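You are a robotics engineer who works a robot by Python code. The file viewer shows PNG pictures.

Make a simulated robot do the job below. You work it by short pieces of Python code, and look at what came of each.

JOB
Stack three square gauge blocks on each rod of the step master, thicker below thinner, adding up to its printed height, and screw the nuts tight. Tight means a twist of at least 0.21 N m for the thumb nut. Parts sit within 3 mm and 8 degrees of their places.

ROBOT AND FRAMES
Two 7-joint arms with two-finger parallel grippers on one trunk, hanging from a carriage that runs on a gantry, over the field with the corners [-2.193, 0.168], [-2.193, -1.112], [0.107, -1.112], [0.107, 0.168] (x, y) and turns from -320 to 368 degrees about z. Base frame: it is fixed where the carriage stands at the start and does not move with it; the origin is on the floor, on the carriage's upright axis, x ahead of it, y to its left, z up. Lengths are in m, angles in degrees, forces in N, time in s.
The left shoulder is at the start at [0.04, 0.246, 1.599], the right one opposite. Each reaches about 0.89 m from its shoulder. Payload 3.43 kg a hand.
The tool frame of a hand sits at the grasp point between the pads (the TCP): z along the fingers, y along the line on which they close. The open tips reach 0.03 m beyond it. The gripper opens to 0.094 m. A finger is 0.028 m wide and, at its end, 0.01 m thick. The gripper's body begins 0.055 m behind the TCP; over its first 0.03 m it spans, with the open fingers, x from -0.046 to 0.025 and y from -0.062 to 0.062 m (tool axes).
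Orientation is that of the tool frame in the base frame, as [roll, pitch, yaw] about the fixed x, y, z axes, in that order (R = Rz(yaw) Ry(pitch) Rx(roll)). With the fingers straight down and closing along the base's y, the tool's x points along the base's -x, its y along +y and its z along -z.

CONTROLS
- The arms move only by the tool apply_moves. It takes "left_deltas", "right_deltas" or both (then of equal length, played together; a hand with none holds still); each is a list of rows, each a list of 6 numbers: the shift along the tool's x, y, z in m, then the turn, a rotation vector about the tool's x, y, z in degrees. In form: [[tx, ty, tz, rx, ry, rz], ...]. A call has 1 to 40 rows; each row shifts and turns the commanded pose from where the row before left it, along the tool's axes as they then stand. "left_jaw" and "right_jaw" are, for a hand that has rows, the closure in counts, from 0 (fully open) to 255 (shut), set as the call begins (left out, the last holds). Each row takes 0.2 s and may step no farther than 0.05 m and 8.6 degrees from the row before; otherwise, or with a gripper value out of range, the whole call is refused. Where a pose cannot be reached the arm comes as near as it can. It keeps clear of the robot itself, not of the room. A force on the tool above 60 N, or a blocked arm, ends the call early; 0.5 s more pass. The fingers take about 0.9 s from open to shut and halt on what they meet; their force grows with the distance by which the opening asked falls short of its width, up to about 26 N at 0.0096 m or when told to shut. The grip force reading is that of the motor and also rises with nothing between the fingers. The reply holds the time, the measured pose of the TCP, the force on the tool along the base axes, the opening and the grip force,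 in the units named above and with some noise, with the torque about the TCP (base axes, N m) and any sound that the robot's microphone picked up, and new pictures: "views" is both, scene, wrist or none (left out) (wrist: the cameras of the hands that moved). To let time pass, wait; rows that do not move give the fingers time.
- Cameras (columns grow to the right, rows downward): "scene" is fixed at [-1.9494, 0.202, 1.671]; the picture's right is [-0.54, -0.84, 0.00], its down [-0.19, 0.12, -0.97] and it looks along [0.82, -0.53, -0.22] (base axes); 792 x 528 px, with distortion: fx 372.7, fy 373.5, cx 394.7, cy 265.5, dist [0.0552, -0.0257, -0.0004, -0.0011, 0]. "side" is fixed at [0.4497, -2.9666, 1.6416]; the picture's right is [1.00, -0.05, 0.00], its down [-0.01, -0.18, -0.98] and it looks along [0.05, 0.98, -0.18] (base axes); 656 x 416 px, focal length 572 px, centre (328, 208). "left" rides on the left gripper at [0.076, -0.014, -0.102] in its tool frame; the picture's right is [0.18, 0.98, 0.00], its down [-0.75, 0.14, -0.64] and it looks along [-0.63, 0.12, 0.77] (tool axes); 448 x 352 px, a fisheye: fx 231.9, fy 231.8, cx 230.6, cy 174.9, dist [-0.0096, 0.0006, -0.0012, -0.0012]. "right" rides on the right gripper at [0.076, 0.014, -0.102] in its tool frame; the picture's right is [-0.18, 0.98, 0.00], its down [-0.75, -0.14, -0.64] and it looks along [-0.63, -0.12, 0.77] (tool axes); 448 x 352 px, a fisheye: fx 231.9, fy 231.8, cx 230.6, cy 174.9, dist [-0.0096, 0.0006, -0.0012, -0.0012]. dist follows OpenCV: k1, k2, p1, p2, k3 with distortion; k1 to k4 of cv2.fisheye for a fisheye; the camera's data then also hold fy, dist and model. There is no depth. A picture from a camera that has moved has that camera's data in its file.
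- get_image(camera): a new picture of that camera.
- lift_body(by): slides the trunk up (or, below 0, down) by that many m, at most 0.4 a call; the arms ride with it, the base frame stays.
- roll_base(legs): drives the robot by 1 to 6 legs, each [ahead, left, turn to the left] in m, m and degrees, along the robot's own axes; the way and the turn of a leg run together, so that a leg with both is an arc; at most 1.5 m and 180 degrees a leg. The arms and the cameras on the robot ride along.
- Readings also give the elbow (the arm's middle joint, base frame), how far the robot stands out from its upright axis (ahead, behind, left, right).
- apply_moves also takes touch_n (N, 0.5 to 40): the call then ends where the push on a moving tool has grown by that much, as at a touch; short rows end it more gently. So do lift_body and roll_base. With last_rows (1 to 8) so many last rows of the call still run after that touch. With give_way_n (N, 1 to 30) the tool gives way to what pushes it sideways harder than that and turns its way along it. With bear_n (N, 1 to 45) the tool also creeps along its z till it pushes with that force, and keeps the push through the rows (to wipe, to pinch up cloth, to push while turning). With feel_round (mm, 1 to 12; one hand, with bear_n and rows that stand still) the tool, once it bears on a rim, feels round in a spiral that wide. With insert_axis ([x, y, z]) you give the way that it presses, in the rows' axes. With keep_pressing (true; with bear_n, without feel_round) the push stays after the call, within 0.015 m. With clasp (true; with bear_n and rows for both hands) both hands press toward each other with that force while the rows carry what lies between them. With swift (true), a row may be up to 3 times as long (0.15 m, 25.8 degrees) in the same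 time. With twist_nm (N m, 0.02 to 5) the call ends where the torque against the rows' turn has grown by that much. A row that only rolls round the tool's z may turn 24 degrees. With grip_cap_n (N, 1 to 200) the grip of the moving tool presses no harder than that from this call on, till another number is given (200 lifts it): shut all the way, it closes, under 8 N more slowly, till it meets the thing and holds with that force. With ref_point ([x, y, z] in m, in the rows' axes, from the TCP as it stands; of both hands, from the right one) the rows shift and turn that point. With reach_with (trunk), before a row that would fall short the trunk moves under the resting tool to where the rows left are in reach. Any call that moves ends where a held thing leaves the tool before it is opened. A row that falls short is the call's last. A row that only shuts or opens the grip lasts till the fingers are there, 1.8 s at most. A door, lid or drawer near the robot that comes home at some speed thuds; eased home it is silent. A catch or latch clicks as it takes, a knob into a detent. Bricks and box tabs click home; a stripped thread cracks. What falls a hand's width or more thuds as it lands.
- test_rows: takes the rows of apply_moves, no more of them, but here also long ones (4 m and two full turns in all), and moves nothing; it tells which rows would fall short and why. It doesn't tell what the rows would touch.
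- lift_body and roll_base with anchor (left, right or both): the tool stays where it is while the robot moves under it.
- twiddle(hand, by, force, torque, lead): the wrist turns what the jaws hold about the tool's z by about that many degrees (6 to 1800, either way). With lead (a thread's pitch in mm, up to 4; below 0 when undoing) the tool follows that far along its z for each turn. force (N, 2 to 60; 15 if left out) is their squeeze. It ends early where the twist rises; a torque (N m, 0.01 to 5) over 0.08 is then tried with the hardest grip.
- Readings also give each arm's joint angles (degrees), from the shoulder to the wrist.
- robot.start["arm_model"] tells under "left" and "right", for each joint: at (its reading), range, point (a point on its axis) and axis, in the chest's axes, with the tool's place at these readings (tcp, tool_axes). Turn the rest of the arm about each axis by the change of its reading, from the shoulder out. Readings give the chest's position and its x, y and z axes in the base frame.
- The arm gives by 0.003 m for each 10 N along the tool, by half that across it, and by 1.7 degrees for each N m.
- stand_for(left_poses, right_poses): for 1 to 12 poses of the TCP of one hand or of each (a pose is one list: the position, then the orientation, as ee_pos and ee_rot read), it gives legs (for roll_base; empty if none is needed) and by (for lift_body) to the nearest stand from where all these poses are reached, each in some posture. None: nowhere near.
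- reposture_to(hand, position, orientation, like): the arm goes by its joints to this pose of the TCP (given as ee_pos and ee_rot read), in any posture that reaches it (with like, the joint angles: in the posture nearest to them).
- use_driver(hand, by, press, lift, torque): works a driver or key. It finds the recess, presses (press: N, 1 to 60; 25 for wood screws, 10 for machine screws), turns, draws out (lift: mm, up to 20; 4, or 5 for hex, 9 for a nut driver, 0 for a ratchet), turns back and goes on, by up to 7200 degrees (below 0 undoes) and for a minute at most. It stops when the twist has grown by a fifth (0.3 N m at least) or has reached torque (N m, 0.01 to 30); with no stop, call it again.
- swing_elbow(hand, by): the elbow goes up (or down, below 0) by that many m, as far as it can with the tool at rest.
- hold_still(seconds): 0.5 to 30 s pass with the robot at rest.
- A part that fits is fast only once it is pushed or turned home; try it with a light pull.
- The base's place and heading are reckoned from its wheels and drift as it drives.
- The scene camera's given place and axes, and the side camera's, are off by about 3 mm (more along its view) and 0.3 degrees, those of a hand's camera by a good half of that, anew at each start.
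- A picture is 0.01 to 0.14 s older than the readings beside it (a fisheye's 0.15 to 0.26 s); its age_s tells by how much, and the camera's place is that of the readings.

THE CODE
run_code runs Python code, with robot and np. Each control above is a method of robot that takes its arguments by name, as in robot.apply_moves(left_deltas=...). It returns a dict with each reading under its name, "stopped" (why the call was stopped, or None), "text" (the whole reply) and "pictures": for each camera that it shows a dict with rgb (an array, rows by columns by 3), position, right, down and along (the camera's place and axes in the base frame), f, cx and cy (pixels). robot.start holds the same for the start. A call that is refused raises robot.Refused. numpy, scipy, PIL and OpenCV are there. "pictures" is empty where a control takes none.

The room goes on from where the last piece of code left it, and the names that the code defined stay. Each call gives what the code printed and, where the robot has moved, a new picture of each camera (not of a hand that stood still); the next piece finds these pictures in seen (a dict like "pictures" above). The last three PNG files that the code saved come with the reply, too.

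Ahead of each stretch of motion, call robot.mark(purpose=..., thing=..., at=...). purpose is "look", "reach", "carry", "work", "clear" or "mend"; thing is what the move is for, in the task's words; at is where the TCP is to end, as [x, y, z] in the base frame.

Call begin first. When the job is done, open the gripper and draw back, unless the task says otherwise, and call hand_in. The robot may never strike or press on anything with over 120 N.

Request:
begin()

```text
The code runs in /workdir/runs/start0.
t: 0.0
left_ee_pos: [0.2528, 0.299, 1.1289]
left_ee_rot: [-180.0, 0.0, 180.0]
left_wrist_force: [0.7, 0.5, 0.0]
left_torque: [0.01, -0.01, 0.02]
left_grip_width: 0.0942
left_finger_force: 0.0
left_joint angles: [-30.0, -0.2, 5.7, 129.4, 15.6, -99.9, -20.5]
left_elbow: [-0.1047, 0.2463, 1.2902]
right_ee_pos: [0.4637, -0.0235, 1.1085]
right_ee_rot: [180.0, 0.0, 179.9]
right_wrist_force: [0.4, -0.6, -0.7]
right_torque: [0.0, 0.02, 0.0]
right_grip_width: 0.0937
right_finger_force: 0.0
right_joint angles: [13.0, -7.0, -26.4, 83.4, -2.4, -98.1, 29.6]
right_elbow: [0.1413, -0.1915, 1.2799]
trunk travel left (down, up): [-0.752, 0.029]
robot x, y, heading: [0.0035, -0.0004, -0.1]
stands out: [0.515, 0.168, 0.361, 0.31]
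chest position: [-0.0001, -0.0002, 1.5983]
chest axes: [[1.0, 0.0, 0.0], [0.0, 1.0, 0.0], [0.0, 0.0, 1.0]]
at 0 s; pictures: scene, right, left, side
```

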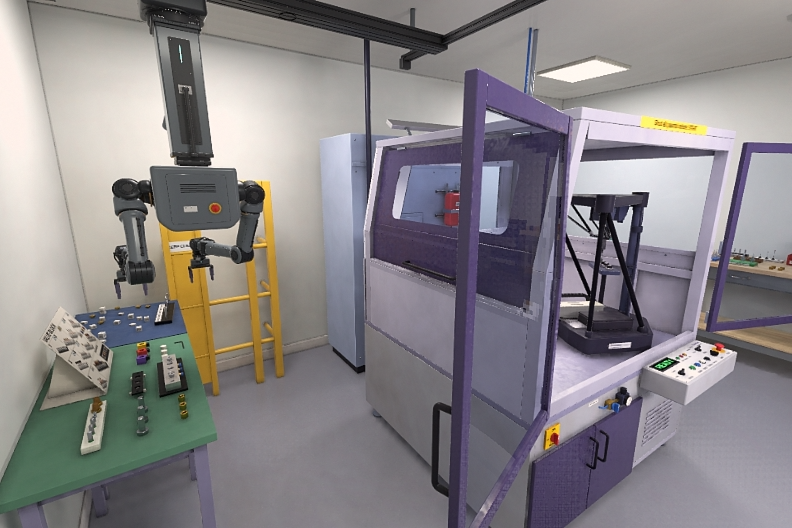

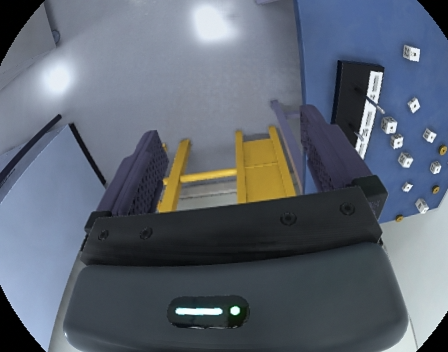

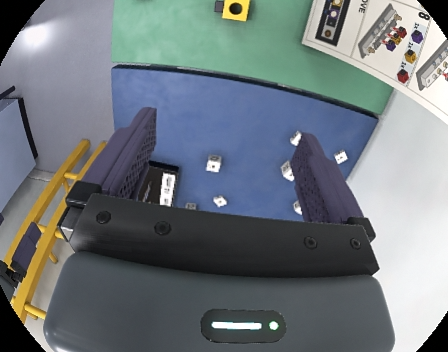

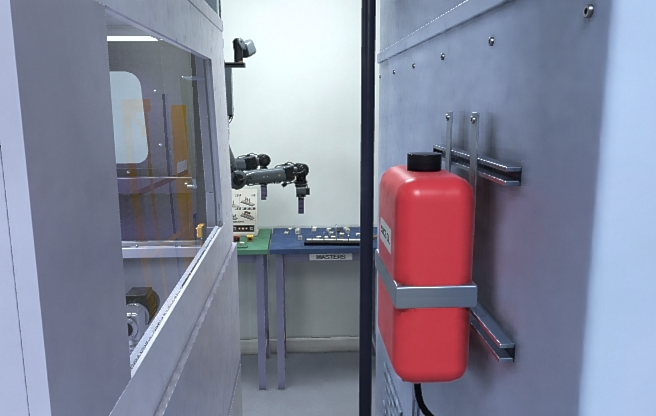

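```python
import numpy as np, cv2
from PIL import Image
print(robot.start.keys())
for k,v in robot.start['pictures'].items():
    print(k,{a:(b if a!='rgb' else b.shape) for a,b in v.items()})
print(robot.start['arm_model'])
def crop(p,box,s,name):
    im=Image.fromarray(p['rgb']).crop(box); im=im.resize((im.width*s,im.height*s),Image.BICUBIC); im.save(name)
P=robot.start['pictures']
crop(P['scene'],(30,270,230,400),6,'a.png')
crop(P['right'],(310,20,448,240),5,'b.png')
crop(P['side'],(230,190,390,280),7,'c.png')
```

```text
dict_keys(['stopped', 'text', 't', 'left_ee_pos', 'left_ee_rot', 'left_wrist_force', 'left_torque', 'left_grip_width', 'left_finger_force', 'left_joint angles', 'left_elbow', 'right_ee_pos', 'right_ee_rot', 'right_wrist_force', 'right_torque', 'right_grip_width', 'right_finger_force', 'right_joint angles', 'right_elbow', 'trunk travel left (down, up)', 'robot x, y, heading', 'stands out', 'chest position', 'chest axes', 'pictures', 'arm_model'])
scene {'position': array([-1.9494,  0.202 ,  1.671 ]), 'right': array([-0.5448, -0.8386,  0.    ]), 'down': array([-0.1874,  0.1218, -0.9747]), 'along': array([ 0.8173, -0.531 , -0.2235]), 'f': 372.7, 'cx': 394.7, 'cy': 265.5, 'fy': 373.5, 'dist': array([ 0.0552, -0.0257, -0.0004, -0.0011,  0.    ]), 'model': 'radial', 'age_s': 0.077, 'rgb': (528, 792, 3)}
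right {'position': array([ 0.3854, -0.009 ,  1.2124]), 'right': array([ 1.838e-01,  9.830e-01, -6.000e-04]), 'down': array([ 0.7538, -0.1405,  0.6419]), 'along': array([ 0.6309, -0.1185, -0.7668]), 'f': 231.9, 'cx': 230.6, 'cy': 174.9, 'fy': 231.8, 'dist': array([-0.0096,  0.0006, -0.0012, -0.0012]), 'model': 'fisheye', 'age_s': 0.208, 'rgb': (352, 448, 3)}
left {'position': array([0.1764, 0.2854, 1.2304]), 'right': array([-1.821e-01,  9.833e-01,  1.000e-04]), 'down': array([0.7533, 0.1395, 0.6427]), 'along': array([ 0.6319,  0.1171, -0.7661]), 'f': 231.9, 'cx': 230.6, 'cy': 174.9, 'fy': 231.8, 'dist': array([-0.0096,  0.0006, -0.0012, -0.0012]), 'model': 'fisheye', 'age_s': 0.191, 'rgb': (352, 448, 3)}
side {'position': array([ 0.4497, -2.9666,  1.6416]), 'right': array([ 0.9986, -0.052 ,  0.    ]), 'down': array([-0.0096, -0.1843, -0.9828]), 'along': array([ 0.0511,  0.9815, -0.1845]), 'f': 571.5, 'cx': 328.0, 'cy': 208.0, 'age_s': 0.088, 'rgb': (416, 656, 3)}
{'left': {'at': [-29.97, -0.25, 5.75, 129.39, 15.64, -99.88, -20.52], 'range': [[-66.0, 170.0], [-23.0, 147.0], [-147.0, 147.0], [2.0, 144.0], [-84.0, 84.0], [-115.0, 115.0], [-172.0, 172.0]], 'point': [[0.04, 0.1732, 0.0], [0.04, 0.2462, 0.0], [-0.0108, 0.2457, -0.088], [-0.1023, 0.2478, -0.309], [0.181, 0.2724, -0.293], [0.2531, 0.2994, -0.2796], [0.2531, 0.2994, -0.3346]], 'axis': [[0.0, -1.0, 0.0], [0.8663, 0.0, -0.4995], [0.4995, 0.0043, 0.8663], [0.0889, -0.995, -0.0463], [-0.1609, -0.0602, 0.9851], [0.3506, -0.9365, 0.0], [-0.0001, 0.0, 1.0]], 'slides': [False, False, False, False, False, False, False], 'tcp': [0.2531, 0.2994, -0.4696], 'tool_axes': [[-1.0, 0.0, -0.0001], [0.0, 1.0, 0.0], [0.0001, 0.0, -1.0]]}, 'right': {'at': [12.97, -6.95, -26.41, 83.45, -2.38, -98.14, 29.59], 'range': [[-66.0, 170.0], [-23.0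, 147.0], [-147.0, 147.0], [2.0, 144.0], [-84.0, 84.0], [-115.0, 115.0], [-172.0, 172.0]], 'point': [[0.04, -0.1732, 0.0], [0.04, -0.2462, 0.0], [0.0626, -0.2339, -0.0983], [0.1424, -0.1914, -0.3198], [0.3955, -0.0611, -0.3107], [0.4628, -0.0229, -0.2996], [0.4628, -0.0229, -0.3546]], 'axis': [[0.0, -1.0, 0.0], [-0.9745, 0.0, -0.2245], [0.2228, 0.1211, -0.9673], [0.4577, -0.8891, -0.0058], [0.1231, 0.0699, -0.9899], [0.4939, -0.8695, 0.0], [0.0001, 0.0, -1.0]], 'slides': [False, False, False, False, False, False, False], 'tcp': [0.4628, -0.0229, -0.4896], 'tool_axes': [[-1.0, 0.0, -0.0001], [0.0, 1.0, 0.0], [0.0001, 0.0, -1.0]]}}
at 0 s; pictures: a.png, b.png, c.png
```

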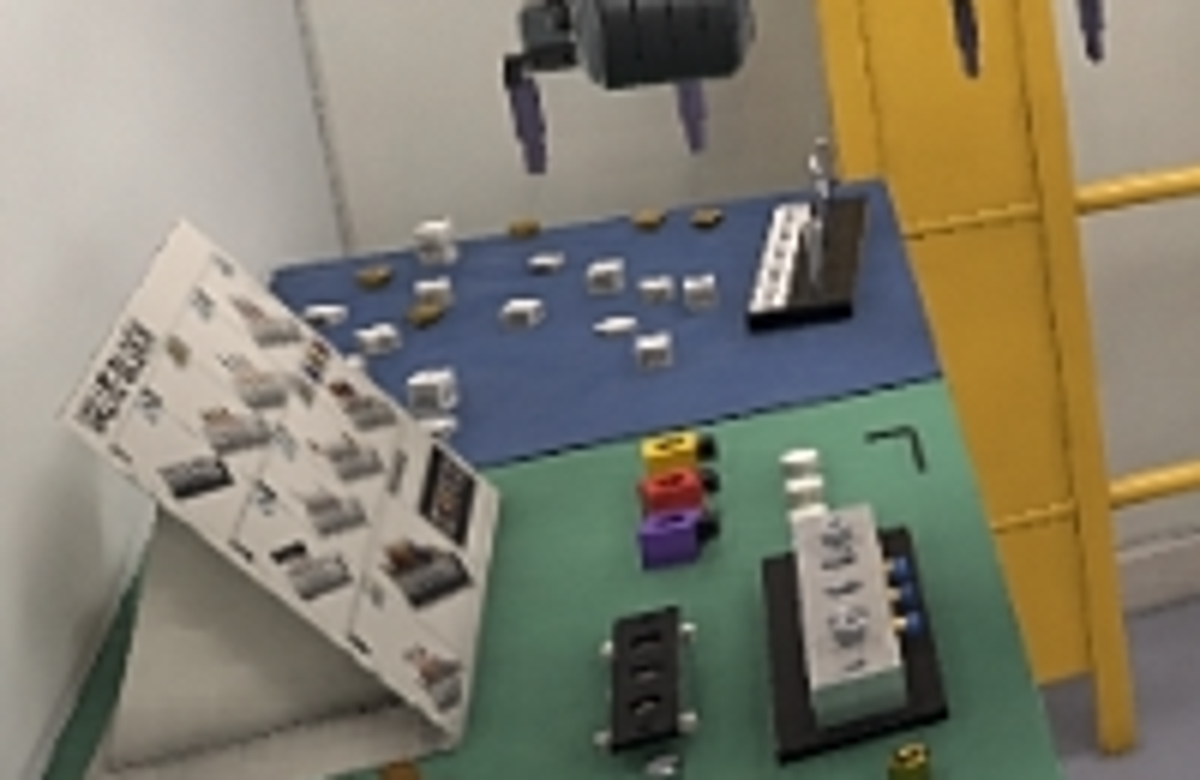

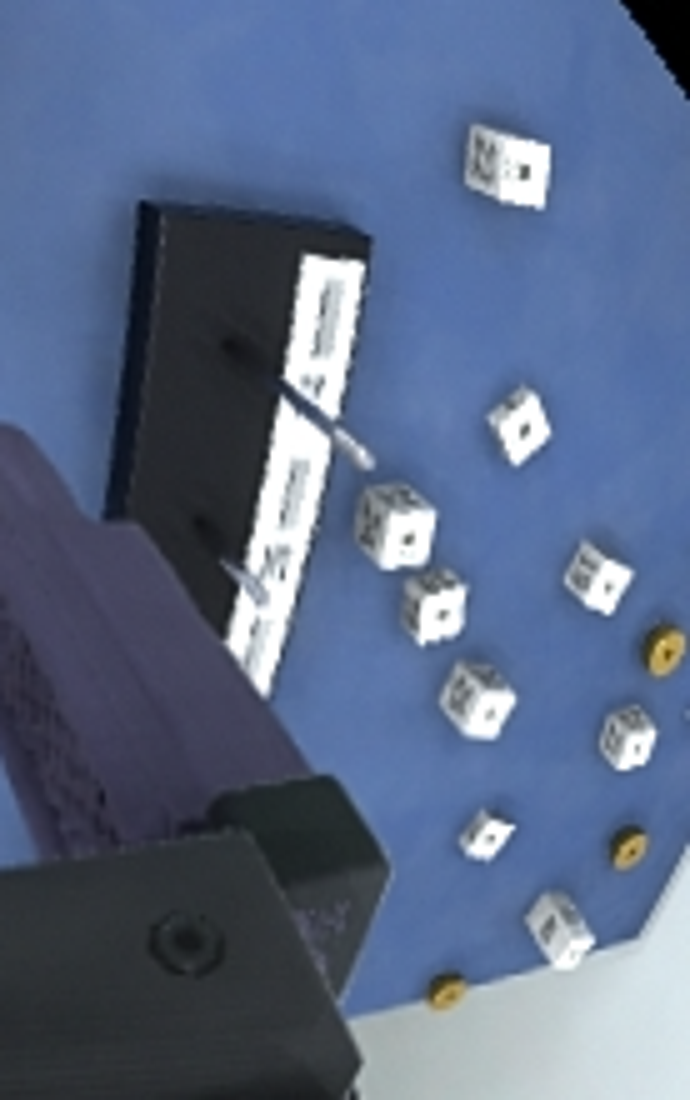

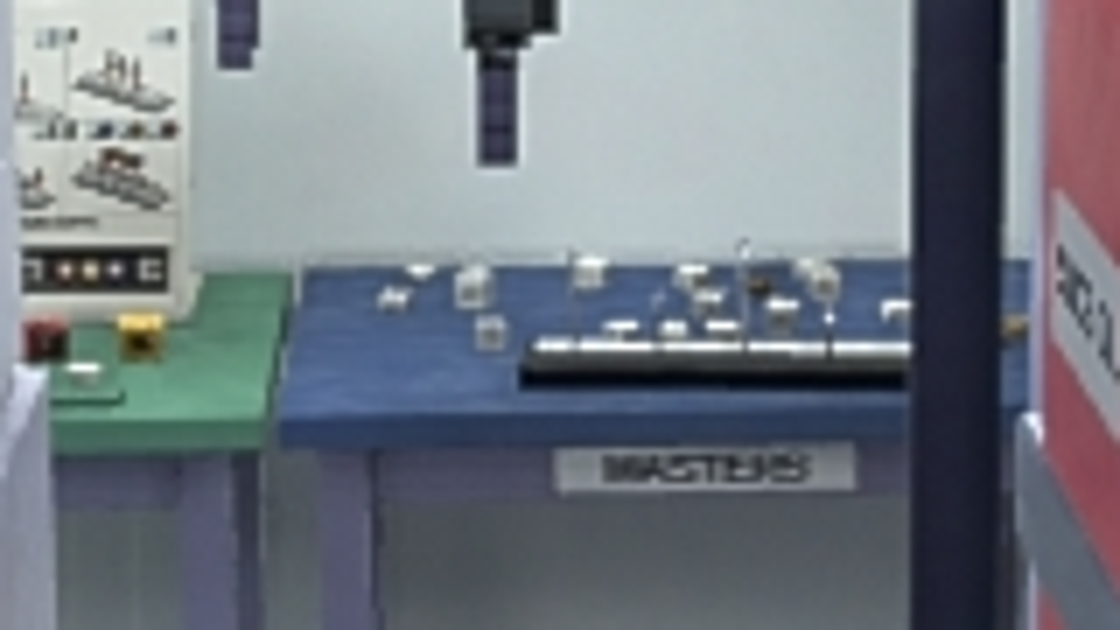

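```python
from scipy.spatial.transform import Rotation as Rot
def Kmat(p): return np.array([[p['f'],0,p['cx']],[0,p.get('fy',p['f']),p['cy']],[0,0,1.]])
def camR(p):
    R=np.stack([p['right'],p['down'],p['along']],1)
    u,s,vt=np.linalg.svd(R); return u@vt
def rays(p,uv):
    uv=np.array(uv,float).reshape(-1,1,2)
    if p.get('model')=='fisheye': n=cv2.fisheye.undistortPoints(uv,Kmat(p),np.array(p['dist'],float))
    elif 'dist' in p: n=cv2.undistortPoints(uv,Kmat(p),np.array(p['dist'],float))
    else: n=cv2.undistortPoints(uv,Kmat(p),None)
    n=n.reshape(-1,2); d=np.c_[n,np.ones(len(n))]@camR(p).T
    return d/np.linalg.norm(d,axis=1)[:,None]
def onz(p,uv,z):
    d=rays(p,uv); o=np.array(p['position']); return o+d*((z-o[2])/d[:,2])[:,None]
def proj(p,X):
    X=np.array(X,float).reshape(-1,3); c=(X-np.array(p['position']))@camR(p)
    if p.get('model')=='fisheye':
        r=np.hypot(c[:,0],c[:,1]); th=np.arctan2(r,c[:,2]); k=p['dist']
        td=th*(1+k[0]*th**2+k[1]*th**4+k[2]*th**6+k[3]*th**8)
        s=td/np.maximum(r,1e-12)
        return np.c_[p['f']*c[:,0]*s+p['cx'],p.get('fy',p['f'])*c[:,1]*s+p['cy']]
    uv,_=cv2.projectPoints(c.reshape(-1,1,3),np.zeros(3),np.zeros(3),Kmat(p),np.array(p.get('dist',np.zeros(5)),float))
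    return uv.reshape(-1,2)
def tri(obs):
    A=np.zeros((3,3));b=np.zeros(3)
    for p,uv in obs:
        d=rays(p,[uv])[0]; M=np.eye(3)-np.outer(d,d); A+=M; b+=M@np.array(p['position'])
    X=np.linalg.solve(A,b)
    return X,[np.round(proj(p,X)[0]-np.array(uv),1) for p,uv in obs]
np.set_printoptions(precision=4,suppress=True,linewidth=160)
sc=lambda x,y:(30+x/6-.5,270+y/6-.5)
rr=lambda x,y:(310+x/5-.5,20+y/5-.5)
sd=lambda x,y:(230+x/7-.5,190+y/7-.5)
print('table near-left corner',tri([(P['scene'],sc(940,377)),(P['side'],sd(280,420)),(P['left'],(111,67))]))
print('block',tri([(P['scene'],sc(652,340)),(P['side'],sd(490,320)),(P['left'],(214,165)),(P['right'],rr(524,172))]))
print('plate corner',tri([(P['scene'],sc(851,305)),(P['side'],sd(520,366)),(P['right'],rr(158,205))]))
z=0.85
def ortho(p,x0,x1,y0,y1,z,res=0.001):
    xs=np.arange(x0,x1,res); ys=np.arange(y1,y0,-res)
    X,Y=np.meshgrid(xs,ys); uv=proj(p,np.c_[X.ravel(),Y.ravel(),np.full(X.size,z)]).astype(np.float32)
    return cv2.remap(p['rgb'],uv[:,0].reshape(X.shape),uv[:,1].reshape(X.shape),cv2.INTER_CUBIC)
```

```text
table near-left corner (array([0.2877, 0.0953, 0.8466]), [array([1.7, 1.2]), array([ 0.2, -1.7]), array([2.5, 1. ])])
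block (array([0.4547, 0.306 , 0.8721]), [array([1.6, 1.5]), array([ 0.4, -1.1]), array([1. , 0.9]), array([1.6, 0.2])])
plate corner (array([0.4756, 0.1536, 0.8683]), [array([1.1, 1.1]), array([-0.1, -0.8]), array([2.5, 2. ])])
at 0 s; pictures: none, as the robot has not moved
```

```python
def grid(im,x0,y1,res,step=0.1):
    im=im.copy()
    H,W=im.shape[:2]
    for x in np.arange(np.ceil(x0/step)*step,x0+W*res,step):
        u=int(round((x-x0)/res)); cv2.line(im,(u,0),(u,12),(255,0,0),1); cv2.putText(im,'%.2f'%x,(u+2,24),0,0.4,(255,255,0),1)
    for y in np.arange(np.floor(y1/step)*step,y1-H*res,-step):
        v=int(round((y1-y)/res)); cv2.line(im,(0,v),(12,v),(255,0,0),1); cv2.putText(im,'%.2f'%y,(14,v+4),0,0.4,(255,255,0),1)
    return im
for k,n in (('scene','a'),('right','b'),('left','c')):
    Image.fromarray(grid(ortho(P[k],0.2,1.3,0.0,0.8,0.86),0.2,0.8,0.001)).save(n+'.png')
```

```text
at 0 s; pictures: a.png, b.png, c.png
```

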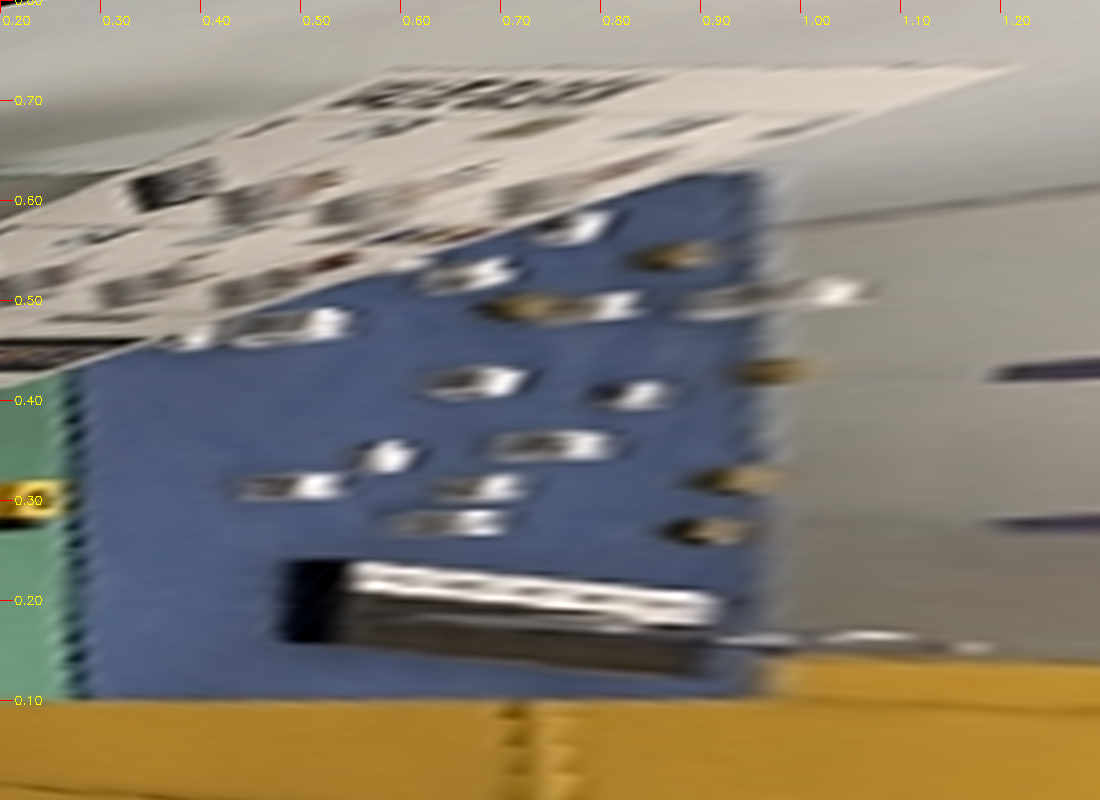

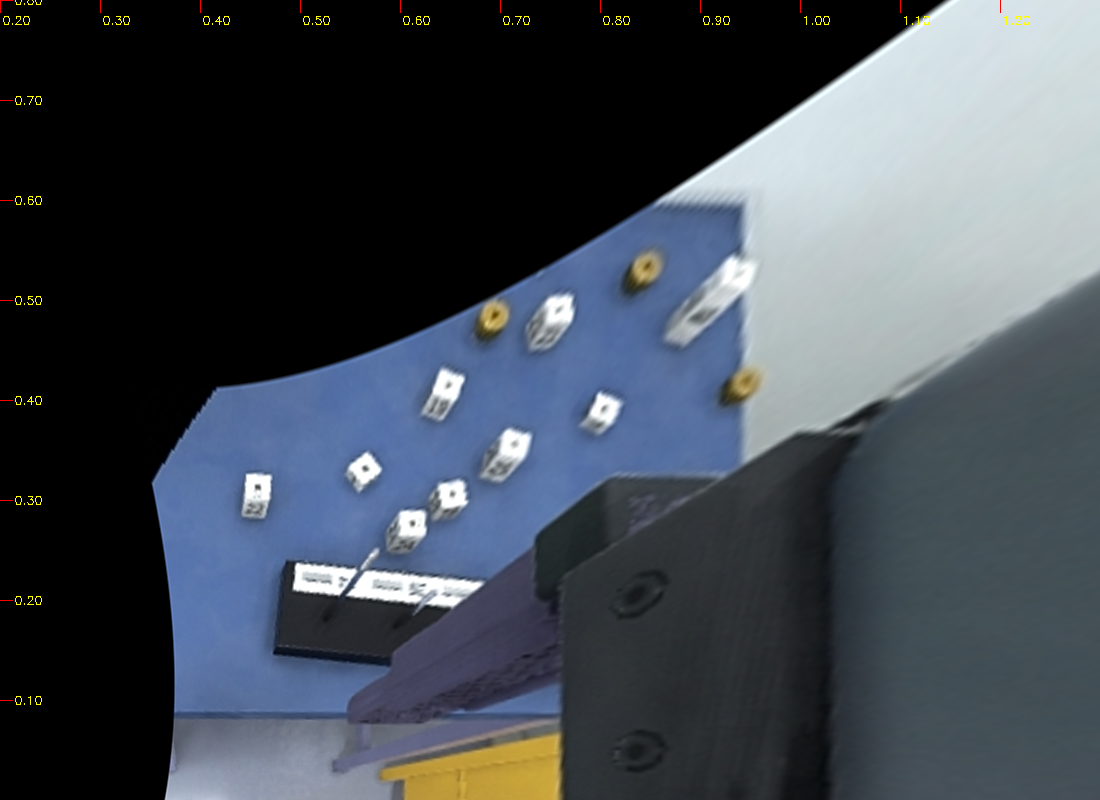

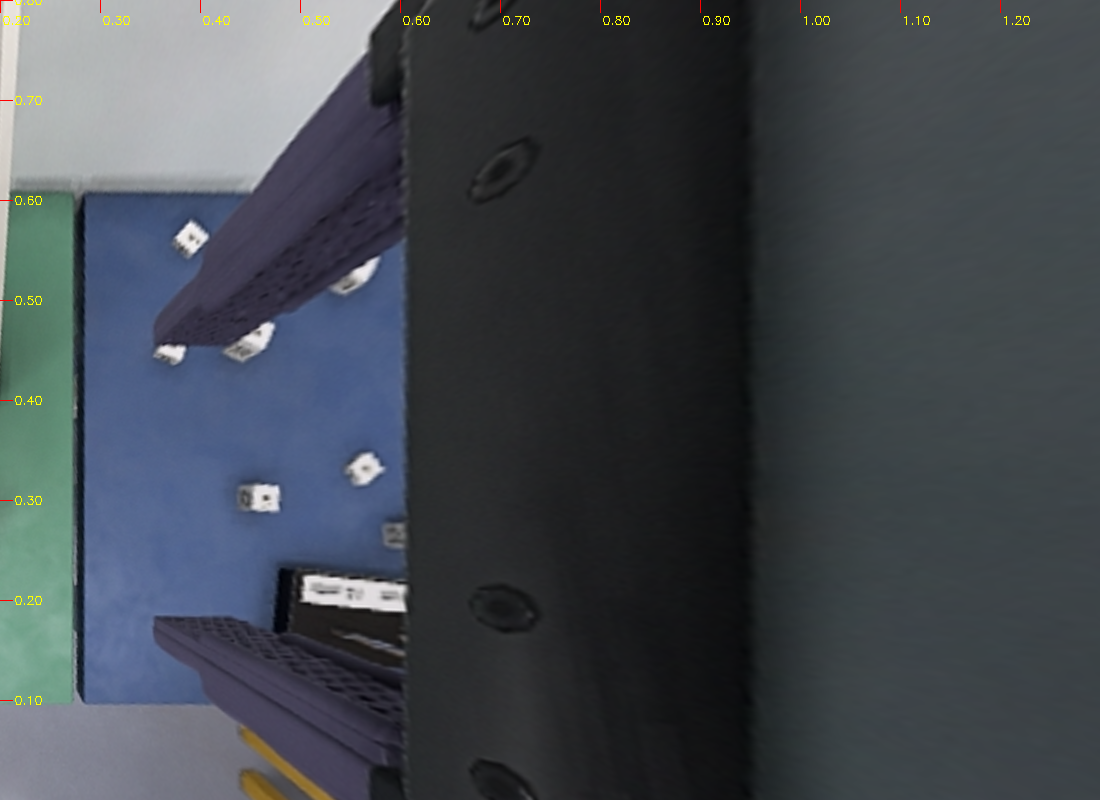

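```python
crop(P['side'],(200,20,400,416),3,'a.png')
crop(P['scene'],(0,0,330,528),2,'b.png')
crop(P['left'],(224,0,448,352),3,'c.png')
AM=robot.start['arm_model']
def fk(side,q):
    m=AM[side]; T=np.eye(4); pts=[]
    for i in range(7):
        a=np.array(m['axis'][i]);a=a/np.linalg.norm(a); p=np.array(m['point'][i])
        pts.append(T[:3,:3]@p+T[:3,3])
        R=Rot.from_rotvec(a*np.radians(q[i]-m['at'][i])).as_matrix()
        A=np.eye(4);A[:3,:3]=R;A[:3,3]=p-R@p; T=T@A
    return T[:3,:3]@np.array(m['tcp'])+T[:3,3], T[:3,:3]@np.array(m['tool_axes']).T, np.array(pts)
print(fk('left',AM['left']['at']))
def ony(p,uv,y):
    d=rays(p,uv); o=np.array(p['position']); return o+d*((y-o[1])/d[:,1])[:,None]
print('board corners', onz(P['scene'],[sc(498,490),sc(455,745)],0.86), ony(P['scene'],[sc(180,220),sc(58,415)],0.58))
print('floor/wall side', onz(P['side'],[(300,353),(340,351)],0))
print('ladder feet', onz(P['scene'],[(216,395),(260,382),(281,376),(330,343)],0))
```

```text
(array([ 0.2531,  0.2994, -0.4696]), array([[-1.    ,  0.    ,  0.0001],
       [ 0.    ,  1.    ,  0.    ],
       [-0.0001,  0.    , -1.    ]]), array([[ 0.04  ,  0.1732,  0.    ],
       [ 0.04  ,  0.2462,  0.    ],
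       [-0.0108,  0.2457, -0.088 ],
       [-0.1023,  0.2478, -0.309 ],
       [ 0.181 ,  0.2724, -0.293 ],
       [ 0.2531,  0.2994, -0.2796],
       [ 0.2531,  0.2994, -0.3346]]))
board corners [[ 0.212   0.4132  0.86  ]
 [-0.228   0.4131  0.86  ]] [[ 0.299   0.58    1.0937]
 [-0.1331  0.58    1.093 ]]
floor/wall side [[0.4487 0.5796 0.    ]
 [0.7154 0.5965 0.    ]]
ladder feet [[ 1.0861 -0.0811  0.    ]
 [ 1.0922 -0.4166  0.    ]
 [ 1.0922 -0.5922  0.    ]
 [ 1.4825 -1.2172 -0.    ]]
at 0 s; pictures: a.png, b.png, c.png
```

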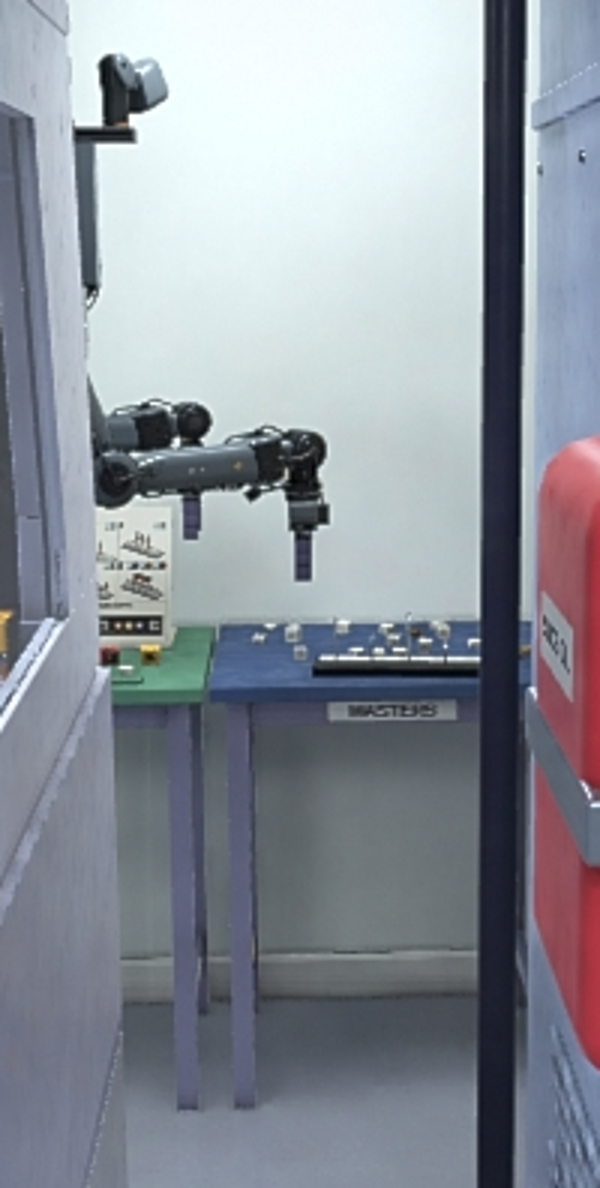

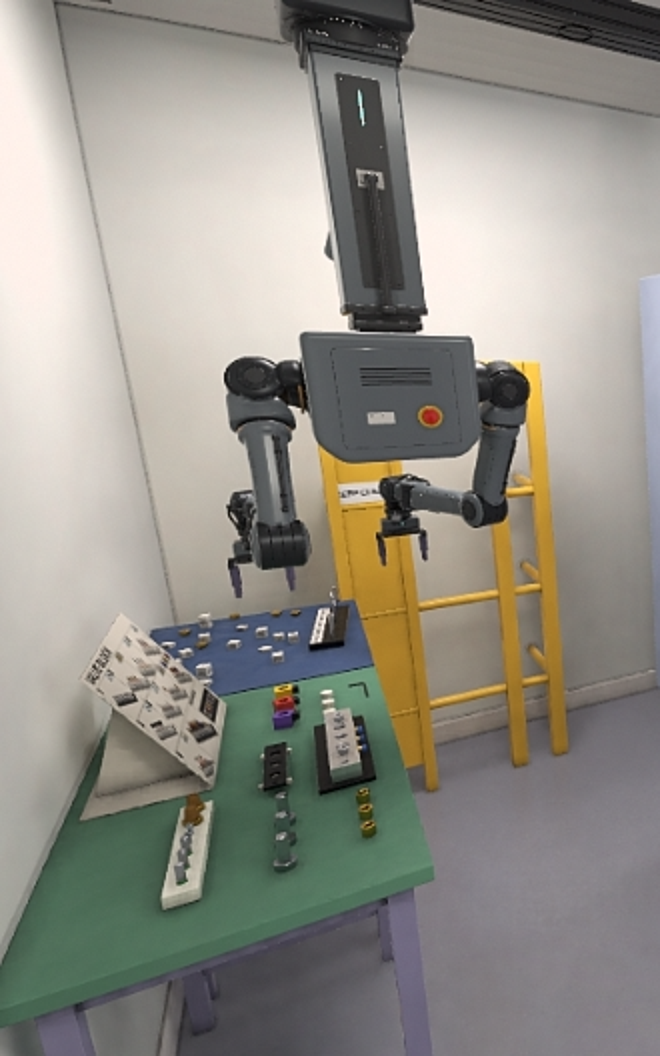

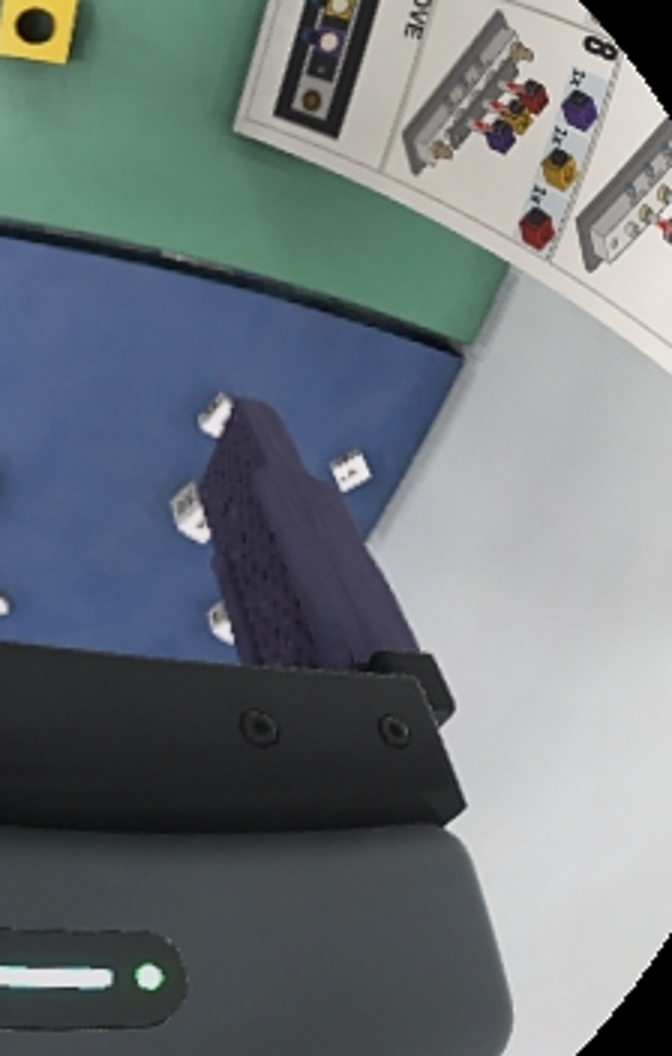

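```python
from scipy.optimize import least_squares
def Rdown(yaw):  # yaw: heading of the camera's look (tool -x), degrees
    return Rot.from_euler('xyz',[180,0,180+yaw],degrees=True).as_matrix()
def ik(side,pos,R,stand,q0=None):
    x,y,h,z=stand; Rb=Rot.from_euler('z',h,degrees=True).as_matrix()
    p=Rb.T@(np.array(pos)-[x,y,z]); Rl=Rb.T@R
    rg=np.array(AM[side]['range']); 
    if q0 is None: q0=np.array([20,10,0,80,0,-90,0.])
    def f(q):
        pp,RR,_=fk(side,q)
        return np.r_[(pp-p)*100,Rot.from_matrix(RR@Rl.T).as_rotvec()*20,1e-3*(q-q0)*[.3,1,1,.3,1,.3,0]]
    s=least_squares(f,np.clip(q0,rg[:,0]+4,rg[:,1]-4),bounds=(rg[:,0]+3,rg[:,1]-3),max_nfev=40)
    pts=fk(side,s.x)[2]@Rb.T+[x,y,z]
    return s.x,np.linalg.norm(s.fun[:6]),pts
T=[(0.37,0.45,0.885),(0.39,0.56,0.885),(0.45,0.3,0.885),(0.45,0.3,1.03),(0.39,0.56,1.0),(0.92,0.41,0.885),(0.87,0.47,0.885),(0.83,0.52,0.885),(0.73,0.56,0.885),(0.9,0.31,0.885),(0.52,0.18,1.03),(0.52,0.18,0.9),(0.82,0.16,0.9),(0.82,0.16,1.03)]
for st in [(0.1,0.16,-30,1.30),(0.1,0.16,-45,1.35),(0.1,0.16,-45,1.28),(0.1,0.16,-60,1.35),(0.1,0.16,-45,1.42)]:
    print(st)
    for t in T:
        q,e,pts=ik('left',t,Rdown(20),st)
        print('  ',t,round(e,2),np.round(q),np.round(pts[3],2))
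```

```text
(0.1, 0.16, -30, 1.3)
   (0.37, 0.45, 0.885) 1.31 [ -50.    8.   15.  141.   81. -108.  -34.] [0.08 0.52 1.06]
   (0.39, 0.56, 0.885) 0.0 [ -21.  -18.   65.  133.   32. -112.  -47.] [0.13 0.34 0.99]
   (0.45, 0.3, 0.885) 0.0 [ -33.   -1.    8.  140.   10. -107.   33.] [0.12 0.43 1.  ]
   (0.45, 0.3, 1.03) 11.47 [ -22.   -6.   14.  141.   -0. -112.   36.] [0.16 0.38 0.97]
   (0.39, 0.56, 1.0) 6.95 [  -1.  -20.   87.  141.    0. -112.  -37.] [0.21 0.28 0.97]
   (0.92, 0.41, 0.885) 0.0 [ 58.  31.  18.  16.   0. -79.  15.] [0.57 0.38 1.17]
   (0.87, 0.47, 0.885) 0.0 [ 37.  27.  30.  49.   6. -94.   4.] [0.51 0.4  1.08]
   (0.83, 0.52, 0.885) 0.0 [ 29.  27.  37.  60.   9. -98.  -3.] [0.48 0.42 1.05]
   (0.73, 0.56, 0.885) 0.0 [  12.   20.   47.   84.   14. -107.  -13.] [0.4  0.43 1.  ]
   (0.9, 0.31, 0.885) 0.0 [ 48.  20.  17.  38.   2. -89.  22.] [0.54 0.33 1.11]
   (0.52, 0.18, 1.03) 7.53 [ -11.    1.   -3.  141.   -0. -112.   53.] [0.23 0.37 0.96]
   (0.52, 0.18, 0.9) 1.09 [ -11.    1.   -3.  126.   -0. -112.   53.] [0.23 0.37 0.96]
   (0.82, 0.16, 0.9) 0.0 [  38.    7.    8.   63.    2. -101.   37.] [0.48 0.28 1.05]
   (0.82, 0.16, 1.03) 2.31 [  43.    8.    8.   73.   -0. -112.   39.] [0.5  0.27 1.07]
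(0.1, 0.16, -45, 1.35)
   (0.37, 0.45, 0.885) 1.41 [ -43.  -20.   39.  134.   81. -104.  -58.] [0.09 0.38 1.1 ]
   (0.39, 0.56, 0.885) 0.0 [ -18.  -20.   83.  121.   59. -108.  -76.] [0.17 0.31 1.04]
   (0.45, 0.3, 0.885) 0.0 [-41. -18.  22. 137.  23. -94.  14.] [0.1  0.37 1.09]
   (0.45, 0.3, 1.03) 9.44 [ -41.   33.   -3.  141.   81. -112.   10.] [0.31 0.55 1.12]
   (0.39, 0.56, 1.0) 3.91 [ -39.  -20.   67.  140.   62. -112.  -58.] [0.1  0.38 1.09]
   (0.92, 0.41, 0.885) 0.0 [ 33.  36.  43.  37.   4. -84.   7.] [0.57 0.35 1.14]
   (0.87, 0.47, 0.885) 0.0 [ 21.  32.  54.  54.   9. -91.  -4.] [0.52 0.37 1.1 ]
   (0.83, 0.52, 0.885) 0.0 [ 14.  29.  61.  61.  12. -94. -12.] [0.5  0.38 1.08]
   (0.73, 0.56, 0.885) 0.0 [   3.   19.   70.   82.   18. -101.  -24.] [0.42 0.38 1.04]
   (0.9, 0.31, 0.885) 0.0 [ 30.  26.  38.  51.   6. -90.  15.] [0.54 0.3  1.11]
   (0.52, 0.18, 1.03) 5.17 [ -20.   -5.   14.  141.   -0. -112.   50.] [0.22 0.35 1.02]
   (0.52, 0.18, 0.9) 0.0 [ -23.   -2.   10.  128.    9. -105.   46.] [0.22 0.38 1.03]
   (0.82, 0.16, 0.9) 0.0 [  23.   13.   25.   74.    7. -100.   31.] [0.47 0.26 1.06]
   (0.82, 0.16, 1.03) 2.32 [  26.   14.   26.   88.    0. -112.   36.] [0.49 0.25 1.07]
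(0.1, 0.16, -45, 1.28)
   (0.37, 0.45, 0.885) 2.21 [ -48.  -19.   42.  141.   81. -112.  -57.] [0.08 0.4  1.05]
   (0.39, 0.56, 0.885) 2.11 [ -30.  -20.   74.  132.   59. -112.  -65.] [0.13 0.35 0.99]
   (0.45, 0.3, 0.885) 2.77 [ -43.   31.   -5.  141.   81. -112.   10.] [0.3  0.55 1.05]
   (0.45, 0.3, 1.03) 15.71 [ -19.  -20.   42.  141.   -4. -112.   23.] [0.18 0.3  0.96]
   (0.39, 0.56, 1.0) 7.74 [   7.  -15.  117.  141.    0. -112.  -51.] [0.28 0.25 0.95]
   (0.92, 0.41, 0.885) 0.0 [ 31.  36.  42.  50.   9. -96.   3.] [0.56 0.35 1.07]
   (0.87, 0.47, 0.885) 0.0 [  20.   33.   52.   64.   13. -102.   -6.] [0.53 0.37 1.03]
   (0.83, 0.52, 0.885) 0.0 [  13.   31.   59.   71.   15. -105.  -14.] [0.5  0.39 1.02]
   (0.73, 0.56, 0.885) 0.0 [   1.   22.   68.   90.   21. -112.  -24.] [0.42 0.4  0.98]
   (0.9, 0.31, 0.885) 0.0 [  30.   27.   36.   62.    9. -101.   12.] [0.54 0.31 1.04]
   (0.52, 0.18, 1.03) 10.72 [ -15.   -4.   15.  141.   -0. -112.   50.] [0.25 0.33 0.94]
   (0.52, 0.18, 0.9) 1.42 [ -22.   -6.   14.  138.   -0. -112.   50.] [0.21 0.36 0.96]
   (0.82, 0.16, 0.9) 0.0 [  25.   15.   23.   82.    8. -110.   30.] [0.49 0.26 1.  ]
   (0.82, 0.16, 1.03) 5.69 [  27.   14.   26.   95.    0. -112.   36.] [0.5  0.25 1.01]
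(0.1, 0.16, -60, 1.35)
   (0.37, 0.45, 0.885) 5.28 [ -50.  -20.   46.  128.   81. -112.  -50.] [0.13 0.4  1.12]
   (0.39, 0.56, 0.885) 0.0 [ -14.  -19.  108.  113.   64. -111.  -90.] [0.22 0.28 1.03]
   (0.45, 0.3, 0.885) 0.0 [-43. -20.  27. 137.  76. -95. -29.] [0.15 0.37 1.09]
   (0.45, 0.3, 1.03) 10.26 [ -51.    1.   25.  141.   81. -112.  -16.] [0.23 0.47 1.12]
   (0.39, 0.56, 1.0) 6.9 [ -51.  -20.   66.  131.   81. -112.  -63.] [0.13 0.42 1.13]
   (0.92, 0.41, 0.885) 0.0 [ 14.  40.  69.  46.  10. -88.  -4.] [0.58 0.31 1.12]
   (0.87, 0.47, 0.885) 0.0 [  6.  35.  78.  57.  13. -93. -14.] [0.54 0.33 1.09]
   (0.83, 0.52, 0.885) 0.0 [  1.  32.  85.  62.  16. -94. -21.] [0.52 0.34 1.08]
   (0.73, 0.56, 0.885) 0.0 [  -5.   20.   93.   79.   23. -101.  -35.] [0.45 0.35 1.04]
   (0.9, 0.31, 0.885) 0.0 [ 15.  29.  60.  61.  12. -94.   4.] [0.54 0.27 1.08]
   (0.52, 0.18, 1.03) 7.16 [ -20.  -16.   37.  141.   -0. -112.   40.] [0.22 0.29 1.03]
   (0.52, 0.18, 0.9) 0.0 [ -32.  -11.   24.  135.   21. -102.   33.] [0.21 0.36 1.05]
   (0.82, 0.16, 0.9) 0.0 [  11.   15.   44.   85.   13. -103.   21.] [0.47 0.23 1.04]
   (0.82, 0.16, 1.03) 3.56 [  14.   16.   48.  100.    0. -112.   30.] [0.48 0.22 1.04]
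(0.1, 0.16, -45, 1.42)
   (0.37, 0.45, 0.885) 3.25 [ -32.  -20.   46.  119.   81. -100.  -65.] [0.13 0.35 1.13]
   (0.39, 0.56, 0.885) 0.0 [  3. -19. 104. 112.  39. -93. -77.] [0.25 0.24 1.09]
   (0.45, 0.3, 0.885) 0.01 [-30. -20.  21. 123.  66. -84. -28.] [0.13 0.33 1.13]
   (0.45, 0.3, 1.03) 3.17 [ -43.   31.   -4.  141.   81. -112.   10.] [0.3  0.55 1.19]
   (0.39, 0.56, 1.0) 0.97 [ -24.  -20.   79.  128.   56. -112.  -68.] [0.15 0.33 1.12]
   (0.92, 0.41, 0.885) 0.95 [ 40.  42.  38.  10.  -0. -64.  10.] [0.6  0.36 1.25]
   (0.87, 0.47, 0.885) 0.0 [ 23.  35.  54.  37.   0. -77.   4.] [0.54 0.37 1.18]
   (0.83, 0.52, 0.885) 0.0 [ 15.  31.  63.  47.   4. -82.  -6.] [0.5  0.38 1.16]
   (0.73, 0.56, 0.885) 0.0 [  5.  18.  73.  71.  11. -90. -20.] [0.42 0.37 1.11]
   (0.9, 0.31, 0.885) 0.0 [ 33.  30.  36.  32.  -2. -75.  21.] [0.56 0.31 1.2 ]
   (0.52, 0.18, 1.03) 0.95 [ -22.   -6.   14.  137.    0. -112.   50.] [0.22 0.36 1.09]
   (0.52, 0.18, 0.9) 0.0 [-24.  -5.  11. 118.   7. -94.  46.] [0.21 0.37 1.1 ]
   (0.82, 0.16, 0.9) 0.0 [ 23.  12.  26.  62.   3. -89.  33.] [0.47 0.26 1.13]
   (0.82, 0.16, 1.03) 0.0 [  24.   14.   23.   81.    8. -109.   30.] [0.48 0.26 1.14]
at 0 s; pictures: none, as the robot has not moved
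```

```python
T12=[(0.37,0.45,0.885),(0.39,0.56,0.885),(0.45,0.3,0.885),(0.45,0.3,1.0),(0.39,0.56,0.98),(0.92,0.41,0.885),(0.87,0.47,0.885),(0.83,0.52,0.885),(0.52,0.18,1.02),(0.52,0.18,0.9),(0.82,0.16,0.9),(0.82,0.16,1.02)]
r=robot.stand_for(left_poses=[list(t)+[180,0,180] for t in T12]); print(r)
_ax={s:np.array(AM[s]['axis'])/np.linalg.norm(AM[s]['axis'],axis=1)[:,None] for s in AM}
_pt={s:np.array(AM[s]['point']) for s in AM}
def fkb(side,Q):
    N=len(Q); R=np.tile(np.eye(3),(N,1,1)); t=np.zeros((N,3)); pts=[];axs=[]
    for i in range(7):
        a=_ax[side][i];p=_pt[side][i]
        pts.append(R@p+t); axs.append(R@a)
        th=np.radians(Q[:,i]-AM[side]['at'][i]); K=np.array([[0,-a[2],a[1]],[a[2],0,-a[0]],[-a[1],a[0],0]])
        Ri=np.eye(3)+np.sin(th)[:,None,None]*K+(1-np.cos(th))[:,None,None]*(K@K)
        t=t+np.einsum('nij,nj->ni',R,p-Ri@p); R=R@Ri
    return R@np.array(AM[side]['tcp'])+t, R@np.array(AM[side]['tool_axes']).T, np.stack(pts,1), np.stack(axs,1)
def ikb(side,p,Rl,Q,margin=5,it=60):
    rg=np.array(AM[side]['range']); lo=rg[:,0]+margin; hi=rg[:,1]-margin; Q=np.clip(Q,lo,hi)
    for k in range(it):
        pp,RR,pts,axs=fkb(side,Q)
        e=np.c_[p-pp,0.2*Rot.from_matrix(Rl@RR.transpose(0,2,1)).as_rotvec()]
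        J=np.concatenate([np.cross(axs,pp[:,None]-pts),0.2*axs],2).transpose(0,2,1)
        g=np.einsum('nij,ni->nj',J,e); blk=((Q<=lo)&(g<0))|((Q>=hi)&(g>0)); J=J*(~blk)[:,None,:]
        dq=np.einsum('nij,ni->nj',J,np.linalg.solve(J@J.transpose(0,2,1)+1e-4*np.eye(6),e[...,None])[...,0])
        dq=np.degrees(dq); dq*=np.minimum(1,15/np.maximum(np.abs(dq).max(1),1e-9))[:,None]
        Q=np.clip(Q+dq,lo,hi)
    return Q,np.linalg.norm(e,axis=1),pts
import itertools,time
t0=time.time()
stands=list(itertools.product([0.1],[0.0,0.05,0.1,0.16],[-10,-20,-30,-40,-50],[1.33,1.37,1.41,1.45,1.5]))
seeds=np.array([[20,10,0,80,0,-90,0],[0,40,-20,100,30,-70,0],[0,0,50,100,20,-90,-30.]])
ps=[];Rs=[];Qs=[]
for x,y,h,z in stands:
    Rb=Rot.from_euler('z',h,degrees=True).as_matrix()
    for t in T12:
        for s in seeds: ps.append(Rb.T@(np.array(t)-[x,y,z]));Rs.append(Rb.T@Rdown(10));Qs.append(s)
Q,e,pts=ikb('left',np.array(ps),np.array(Rs),np.array(Qs))
E=e.reshape(len(stands),len(T12),3).min(2)
for i in np.argsort(E.sum(1))[:20]: print(stands[i],np.round(E[i]*1000))
print(time.time()-t0)
```

```text
{'stopped': None, 'text': 'legs: None\nby: None', 'legs': None, 'by': None, 'pictures': {}}
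(0.1, 0.16, -50, 1.45) [ 0.  0.  0.  1.  6. 26.  0.  0.  0.  0.  0.  0.]
(0.1, 0.16, -40, 1.45) [ 0.  0.  0.  0.  0. 39.  4.  0.  0.  0.  0.  0.]
(0.1, 0.1, -50, 1.45) [ 0.  0.  0.  0.  0. 38. 12.  0.  0.  0.  0.  0.]
(0.1, 0.1, -40, 1.41) [ 0.  0.  0. 17.  2. 32.  0.  0. 14.  0.  0.  0.]
(0.1, 0.16, -50, 1.41) [ 0.  0.  3. 31. 26.  0.  0.  0. 12.  0.  0.  0.]
(0.1, 0.1, -50, 1.41) [ 0.  0. 10. 23.  3. 17.  0.  0. 16.  0.  0.  3.]
(0.1, 0.16, -30, 1.41) [ 7.  0.  0.  3.  0. 38.  4.  0. 22.  0.  0.  0.]
(0.1, 0.1, -40, 1.45) [ 0.  0.  0.  0.  0. 50. 22.  4.  0.  0.  0.  0.]
(0.1, 0.16, -50, 1.5) [ 0.  0.  0.  0.  0. 53. 23.  5.  0.  0.  0.  0.]
(0.1, 0.16, -30, 1.45) [ 0.  0.  0.  0.  0. 59. 25.  1.  2.  0.  0.  0.]
(0.1, 0.05, -50, 1.41) [ 0.  0. 13. 10.  2. 32.  7.  1. 19.  0.  0.  4.]
(0.1, 0.16, -40, 1.41) [25.  0.  0. 18.  9. 19.  0.  0. 17.  0.  0.  0.]
(0.1, 0.05, -40, 1.41) [ 0.  0.  0. 10.  3. 45. 20.  3. 12.  0.  0.  0.]
(0.1, 0.1, -30, 1.41) [ 4.  0.  0.  6.  1. 49. 21.  0. 20.  0.  0.  0.]
(0.1, 0.05, -50, 1.45) [ 0.  0.  0.  0.  0. 52. 30. 20.  0.  0.  0.  0.]
(0.1, 0.16, -40, 1.5) [ 0.  0.  0.  0.  0. 66. 35. 15.  0.  0.  0.  0.]
(0.1, 0.16, -30, 1.37) [ 0.  0.  0. 39. 16. 24.  0.  0. 41.  0.  0.  0.]
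(0.1, 0.1, -30, 1.45) [ 2.  0.  0.  0.  0. 70. 39. 22.  0.  0.  0.  0.]
(0.1, 0.05, -40, 1.45) [ 0.  0.  0.  0.  0. 68. 38. 28.  0.  0.  0.  0.]
(0.1, 0.1, -30, 1.37) [ 0.  0.  0. 42. 21. 32.  0.  0. 38.  0.  0.  0.]
4.268409729003906
at 0 s; pictures: scene, side
```

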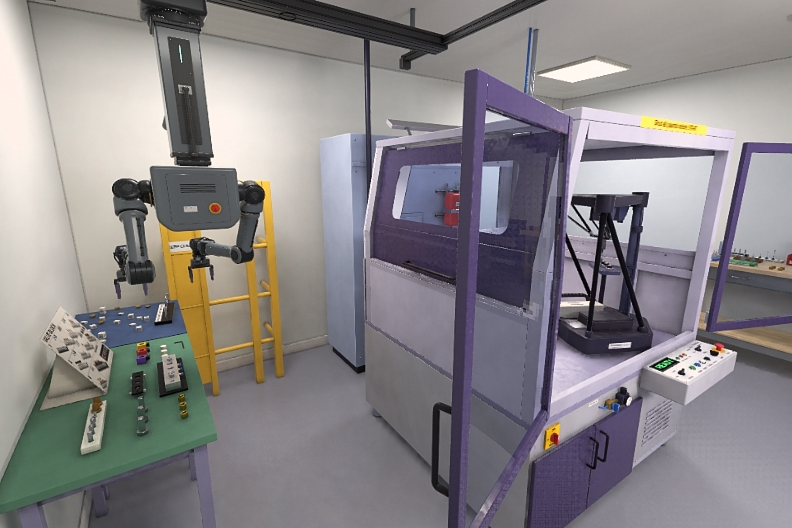

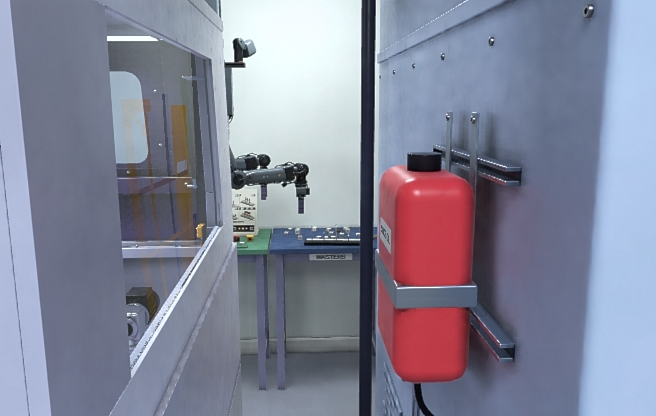

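```python
def leg_to(cur,tgt):
    h=np.radians(cur[2]); d=np.array(tgt[:2])-cur[:2]; d=np.array([[np.cos(h),np.sin(h)],[-np.sin(h),np.cos(h)]])@d
    w=np.radians(tgt[2]-cur[2])
    if abs(w)>1e-6:
        A=np.array([[np.sin(w)/w,-(1-np.cos(w))/w],[(1-np.cos(w))/w,np.sin(w)/w]]); d=np.linalg.solve(A,d)
    return [float(d[0]),float(d[1]),float(np.degrees(w))]
lg=leg_to(np.array([0,0,0.]),[0.1,0.145,-36]); print(lg)
robot.mark(purpose='reach',thing='step master and gauge blocks',at=[0.48,0.24,1.129])
r=robot.roll_base(legs=[lg]); print(r['text']); last=r
```

```text
[0.05113518642758827, 0.17161393239762626, -36.0]
t: 2.2
left_ee_pos: [0.4802, 0.2355, 1.1292]
left_ee_rot: [-180.0, -0.1, 143.9]
left_wrist_force: [-0.2, -1.2, -0.3]
left_torque: [0.02, -0.01, 0.01]
left_grip_width: 0.0942
left_finger_force: 0.1
left_joint angles: [-30.0, -0.2, 5.7, 129.4, 15.6, -99.9, -20.5]
left_elbow: [0.166, 0.4033, 1.2935]
right_ee_pos: [0.4608, -0.1486, 1.1095]
right_ee_rot: [179.9, 0.0, 143.8]
right_wrist_force: [-0.2, -0.1, -0.5]
right_torque: [0.01, 0.01, 0.0]
right_grip_width: 0.0937
right_finger_force: 0.1
right_joint angles: [13.0, -7.0, -26.4, 83.4, -2.4, -98.1, 29.6]
right_elbow: [0.0975, -0.095, 1.278]
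trunk travel left (down, up): [-0.752, 0.029]
robot x, y, heading: [0.0985, 0.1439, -36.0]
stands out: [0.515, 0.168, 0.361, 0.31]
chest position: [0.1003, 0.1427, 1.5979]
chest axes: [[0.808, -0.5891, -0.0001], [0.5891, 0.808, -0.0001], [0.0001, 0.0, 1.0]]
at 2 s; pictures: scene, right, left, side
```

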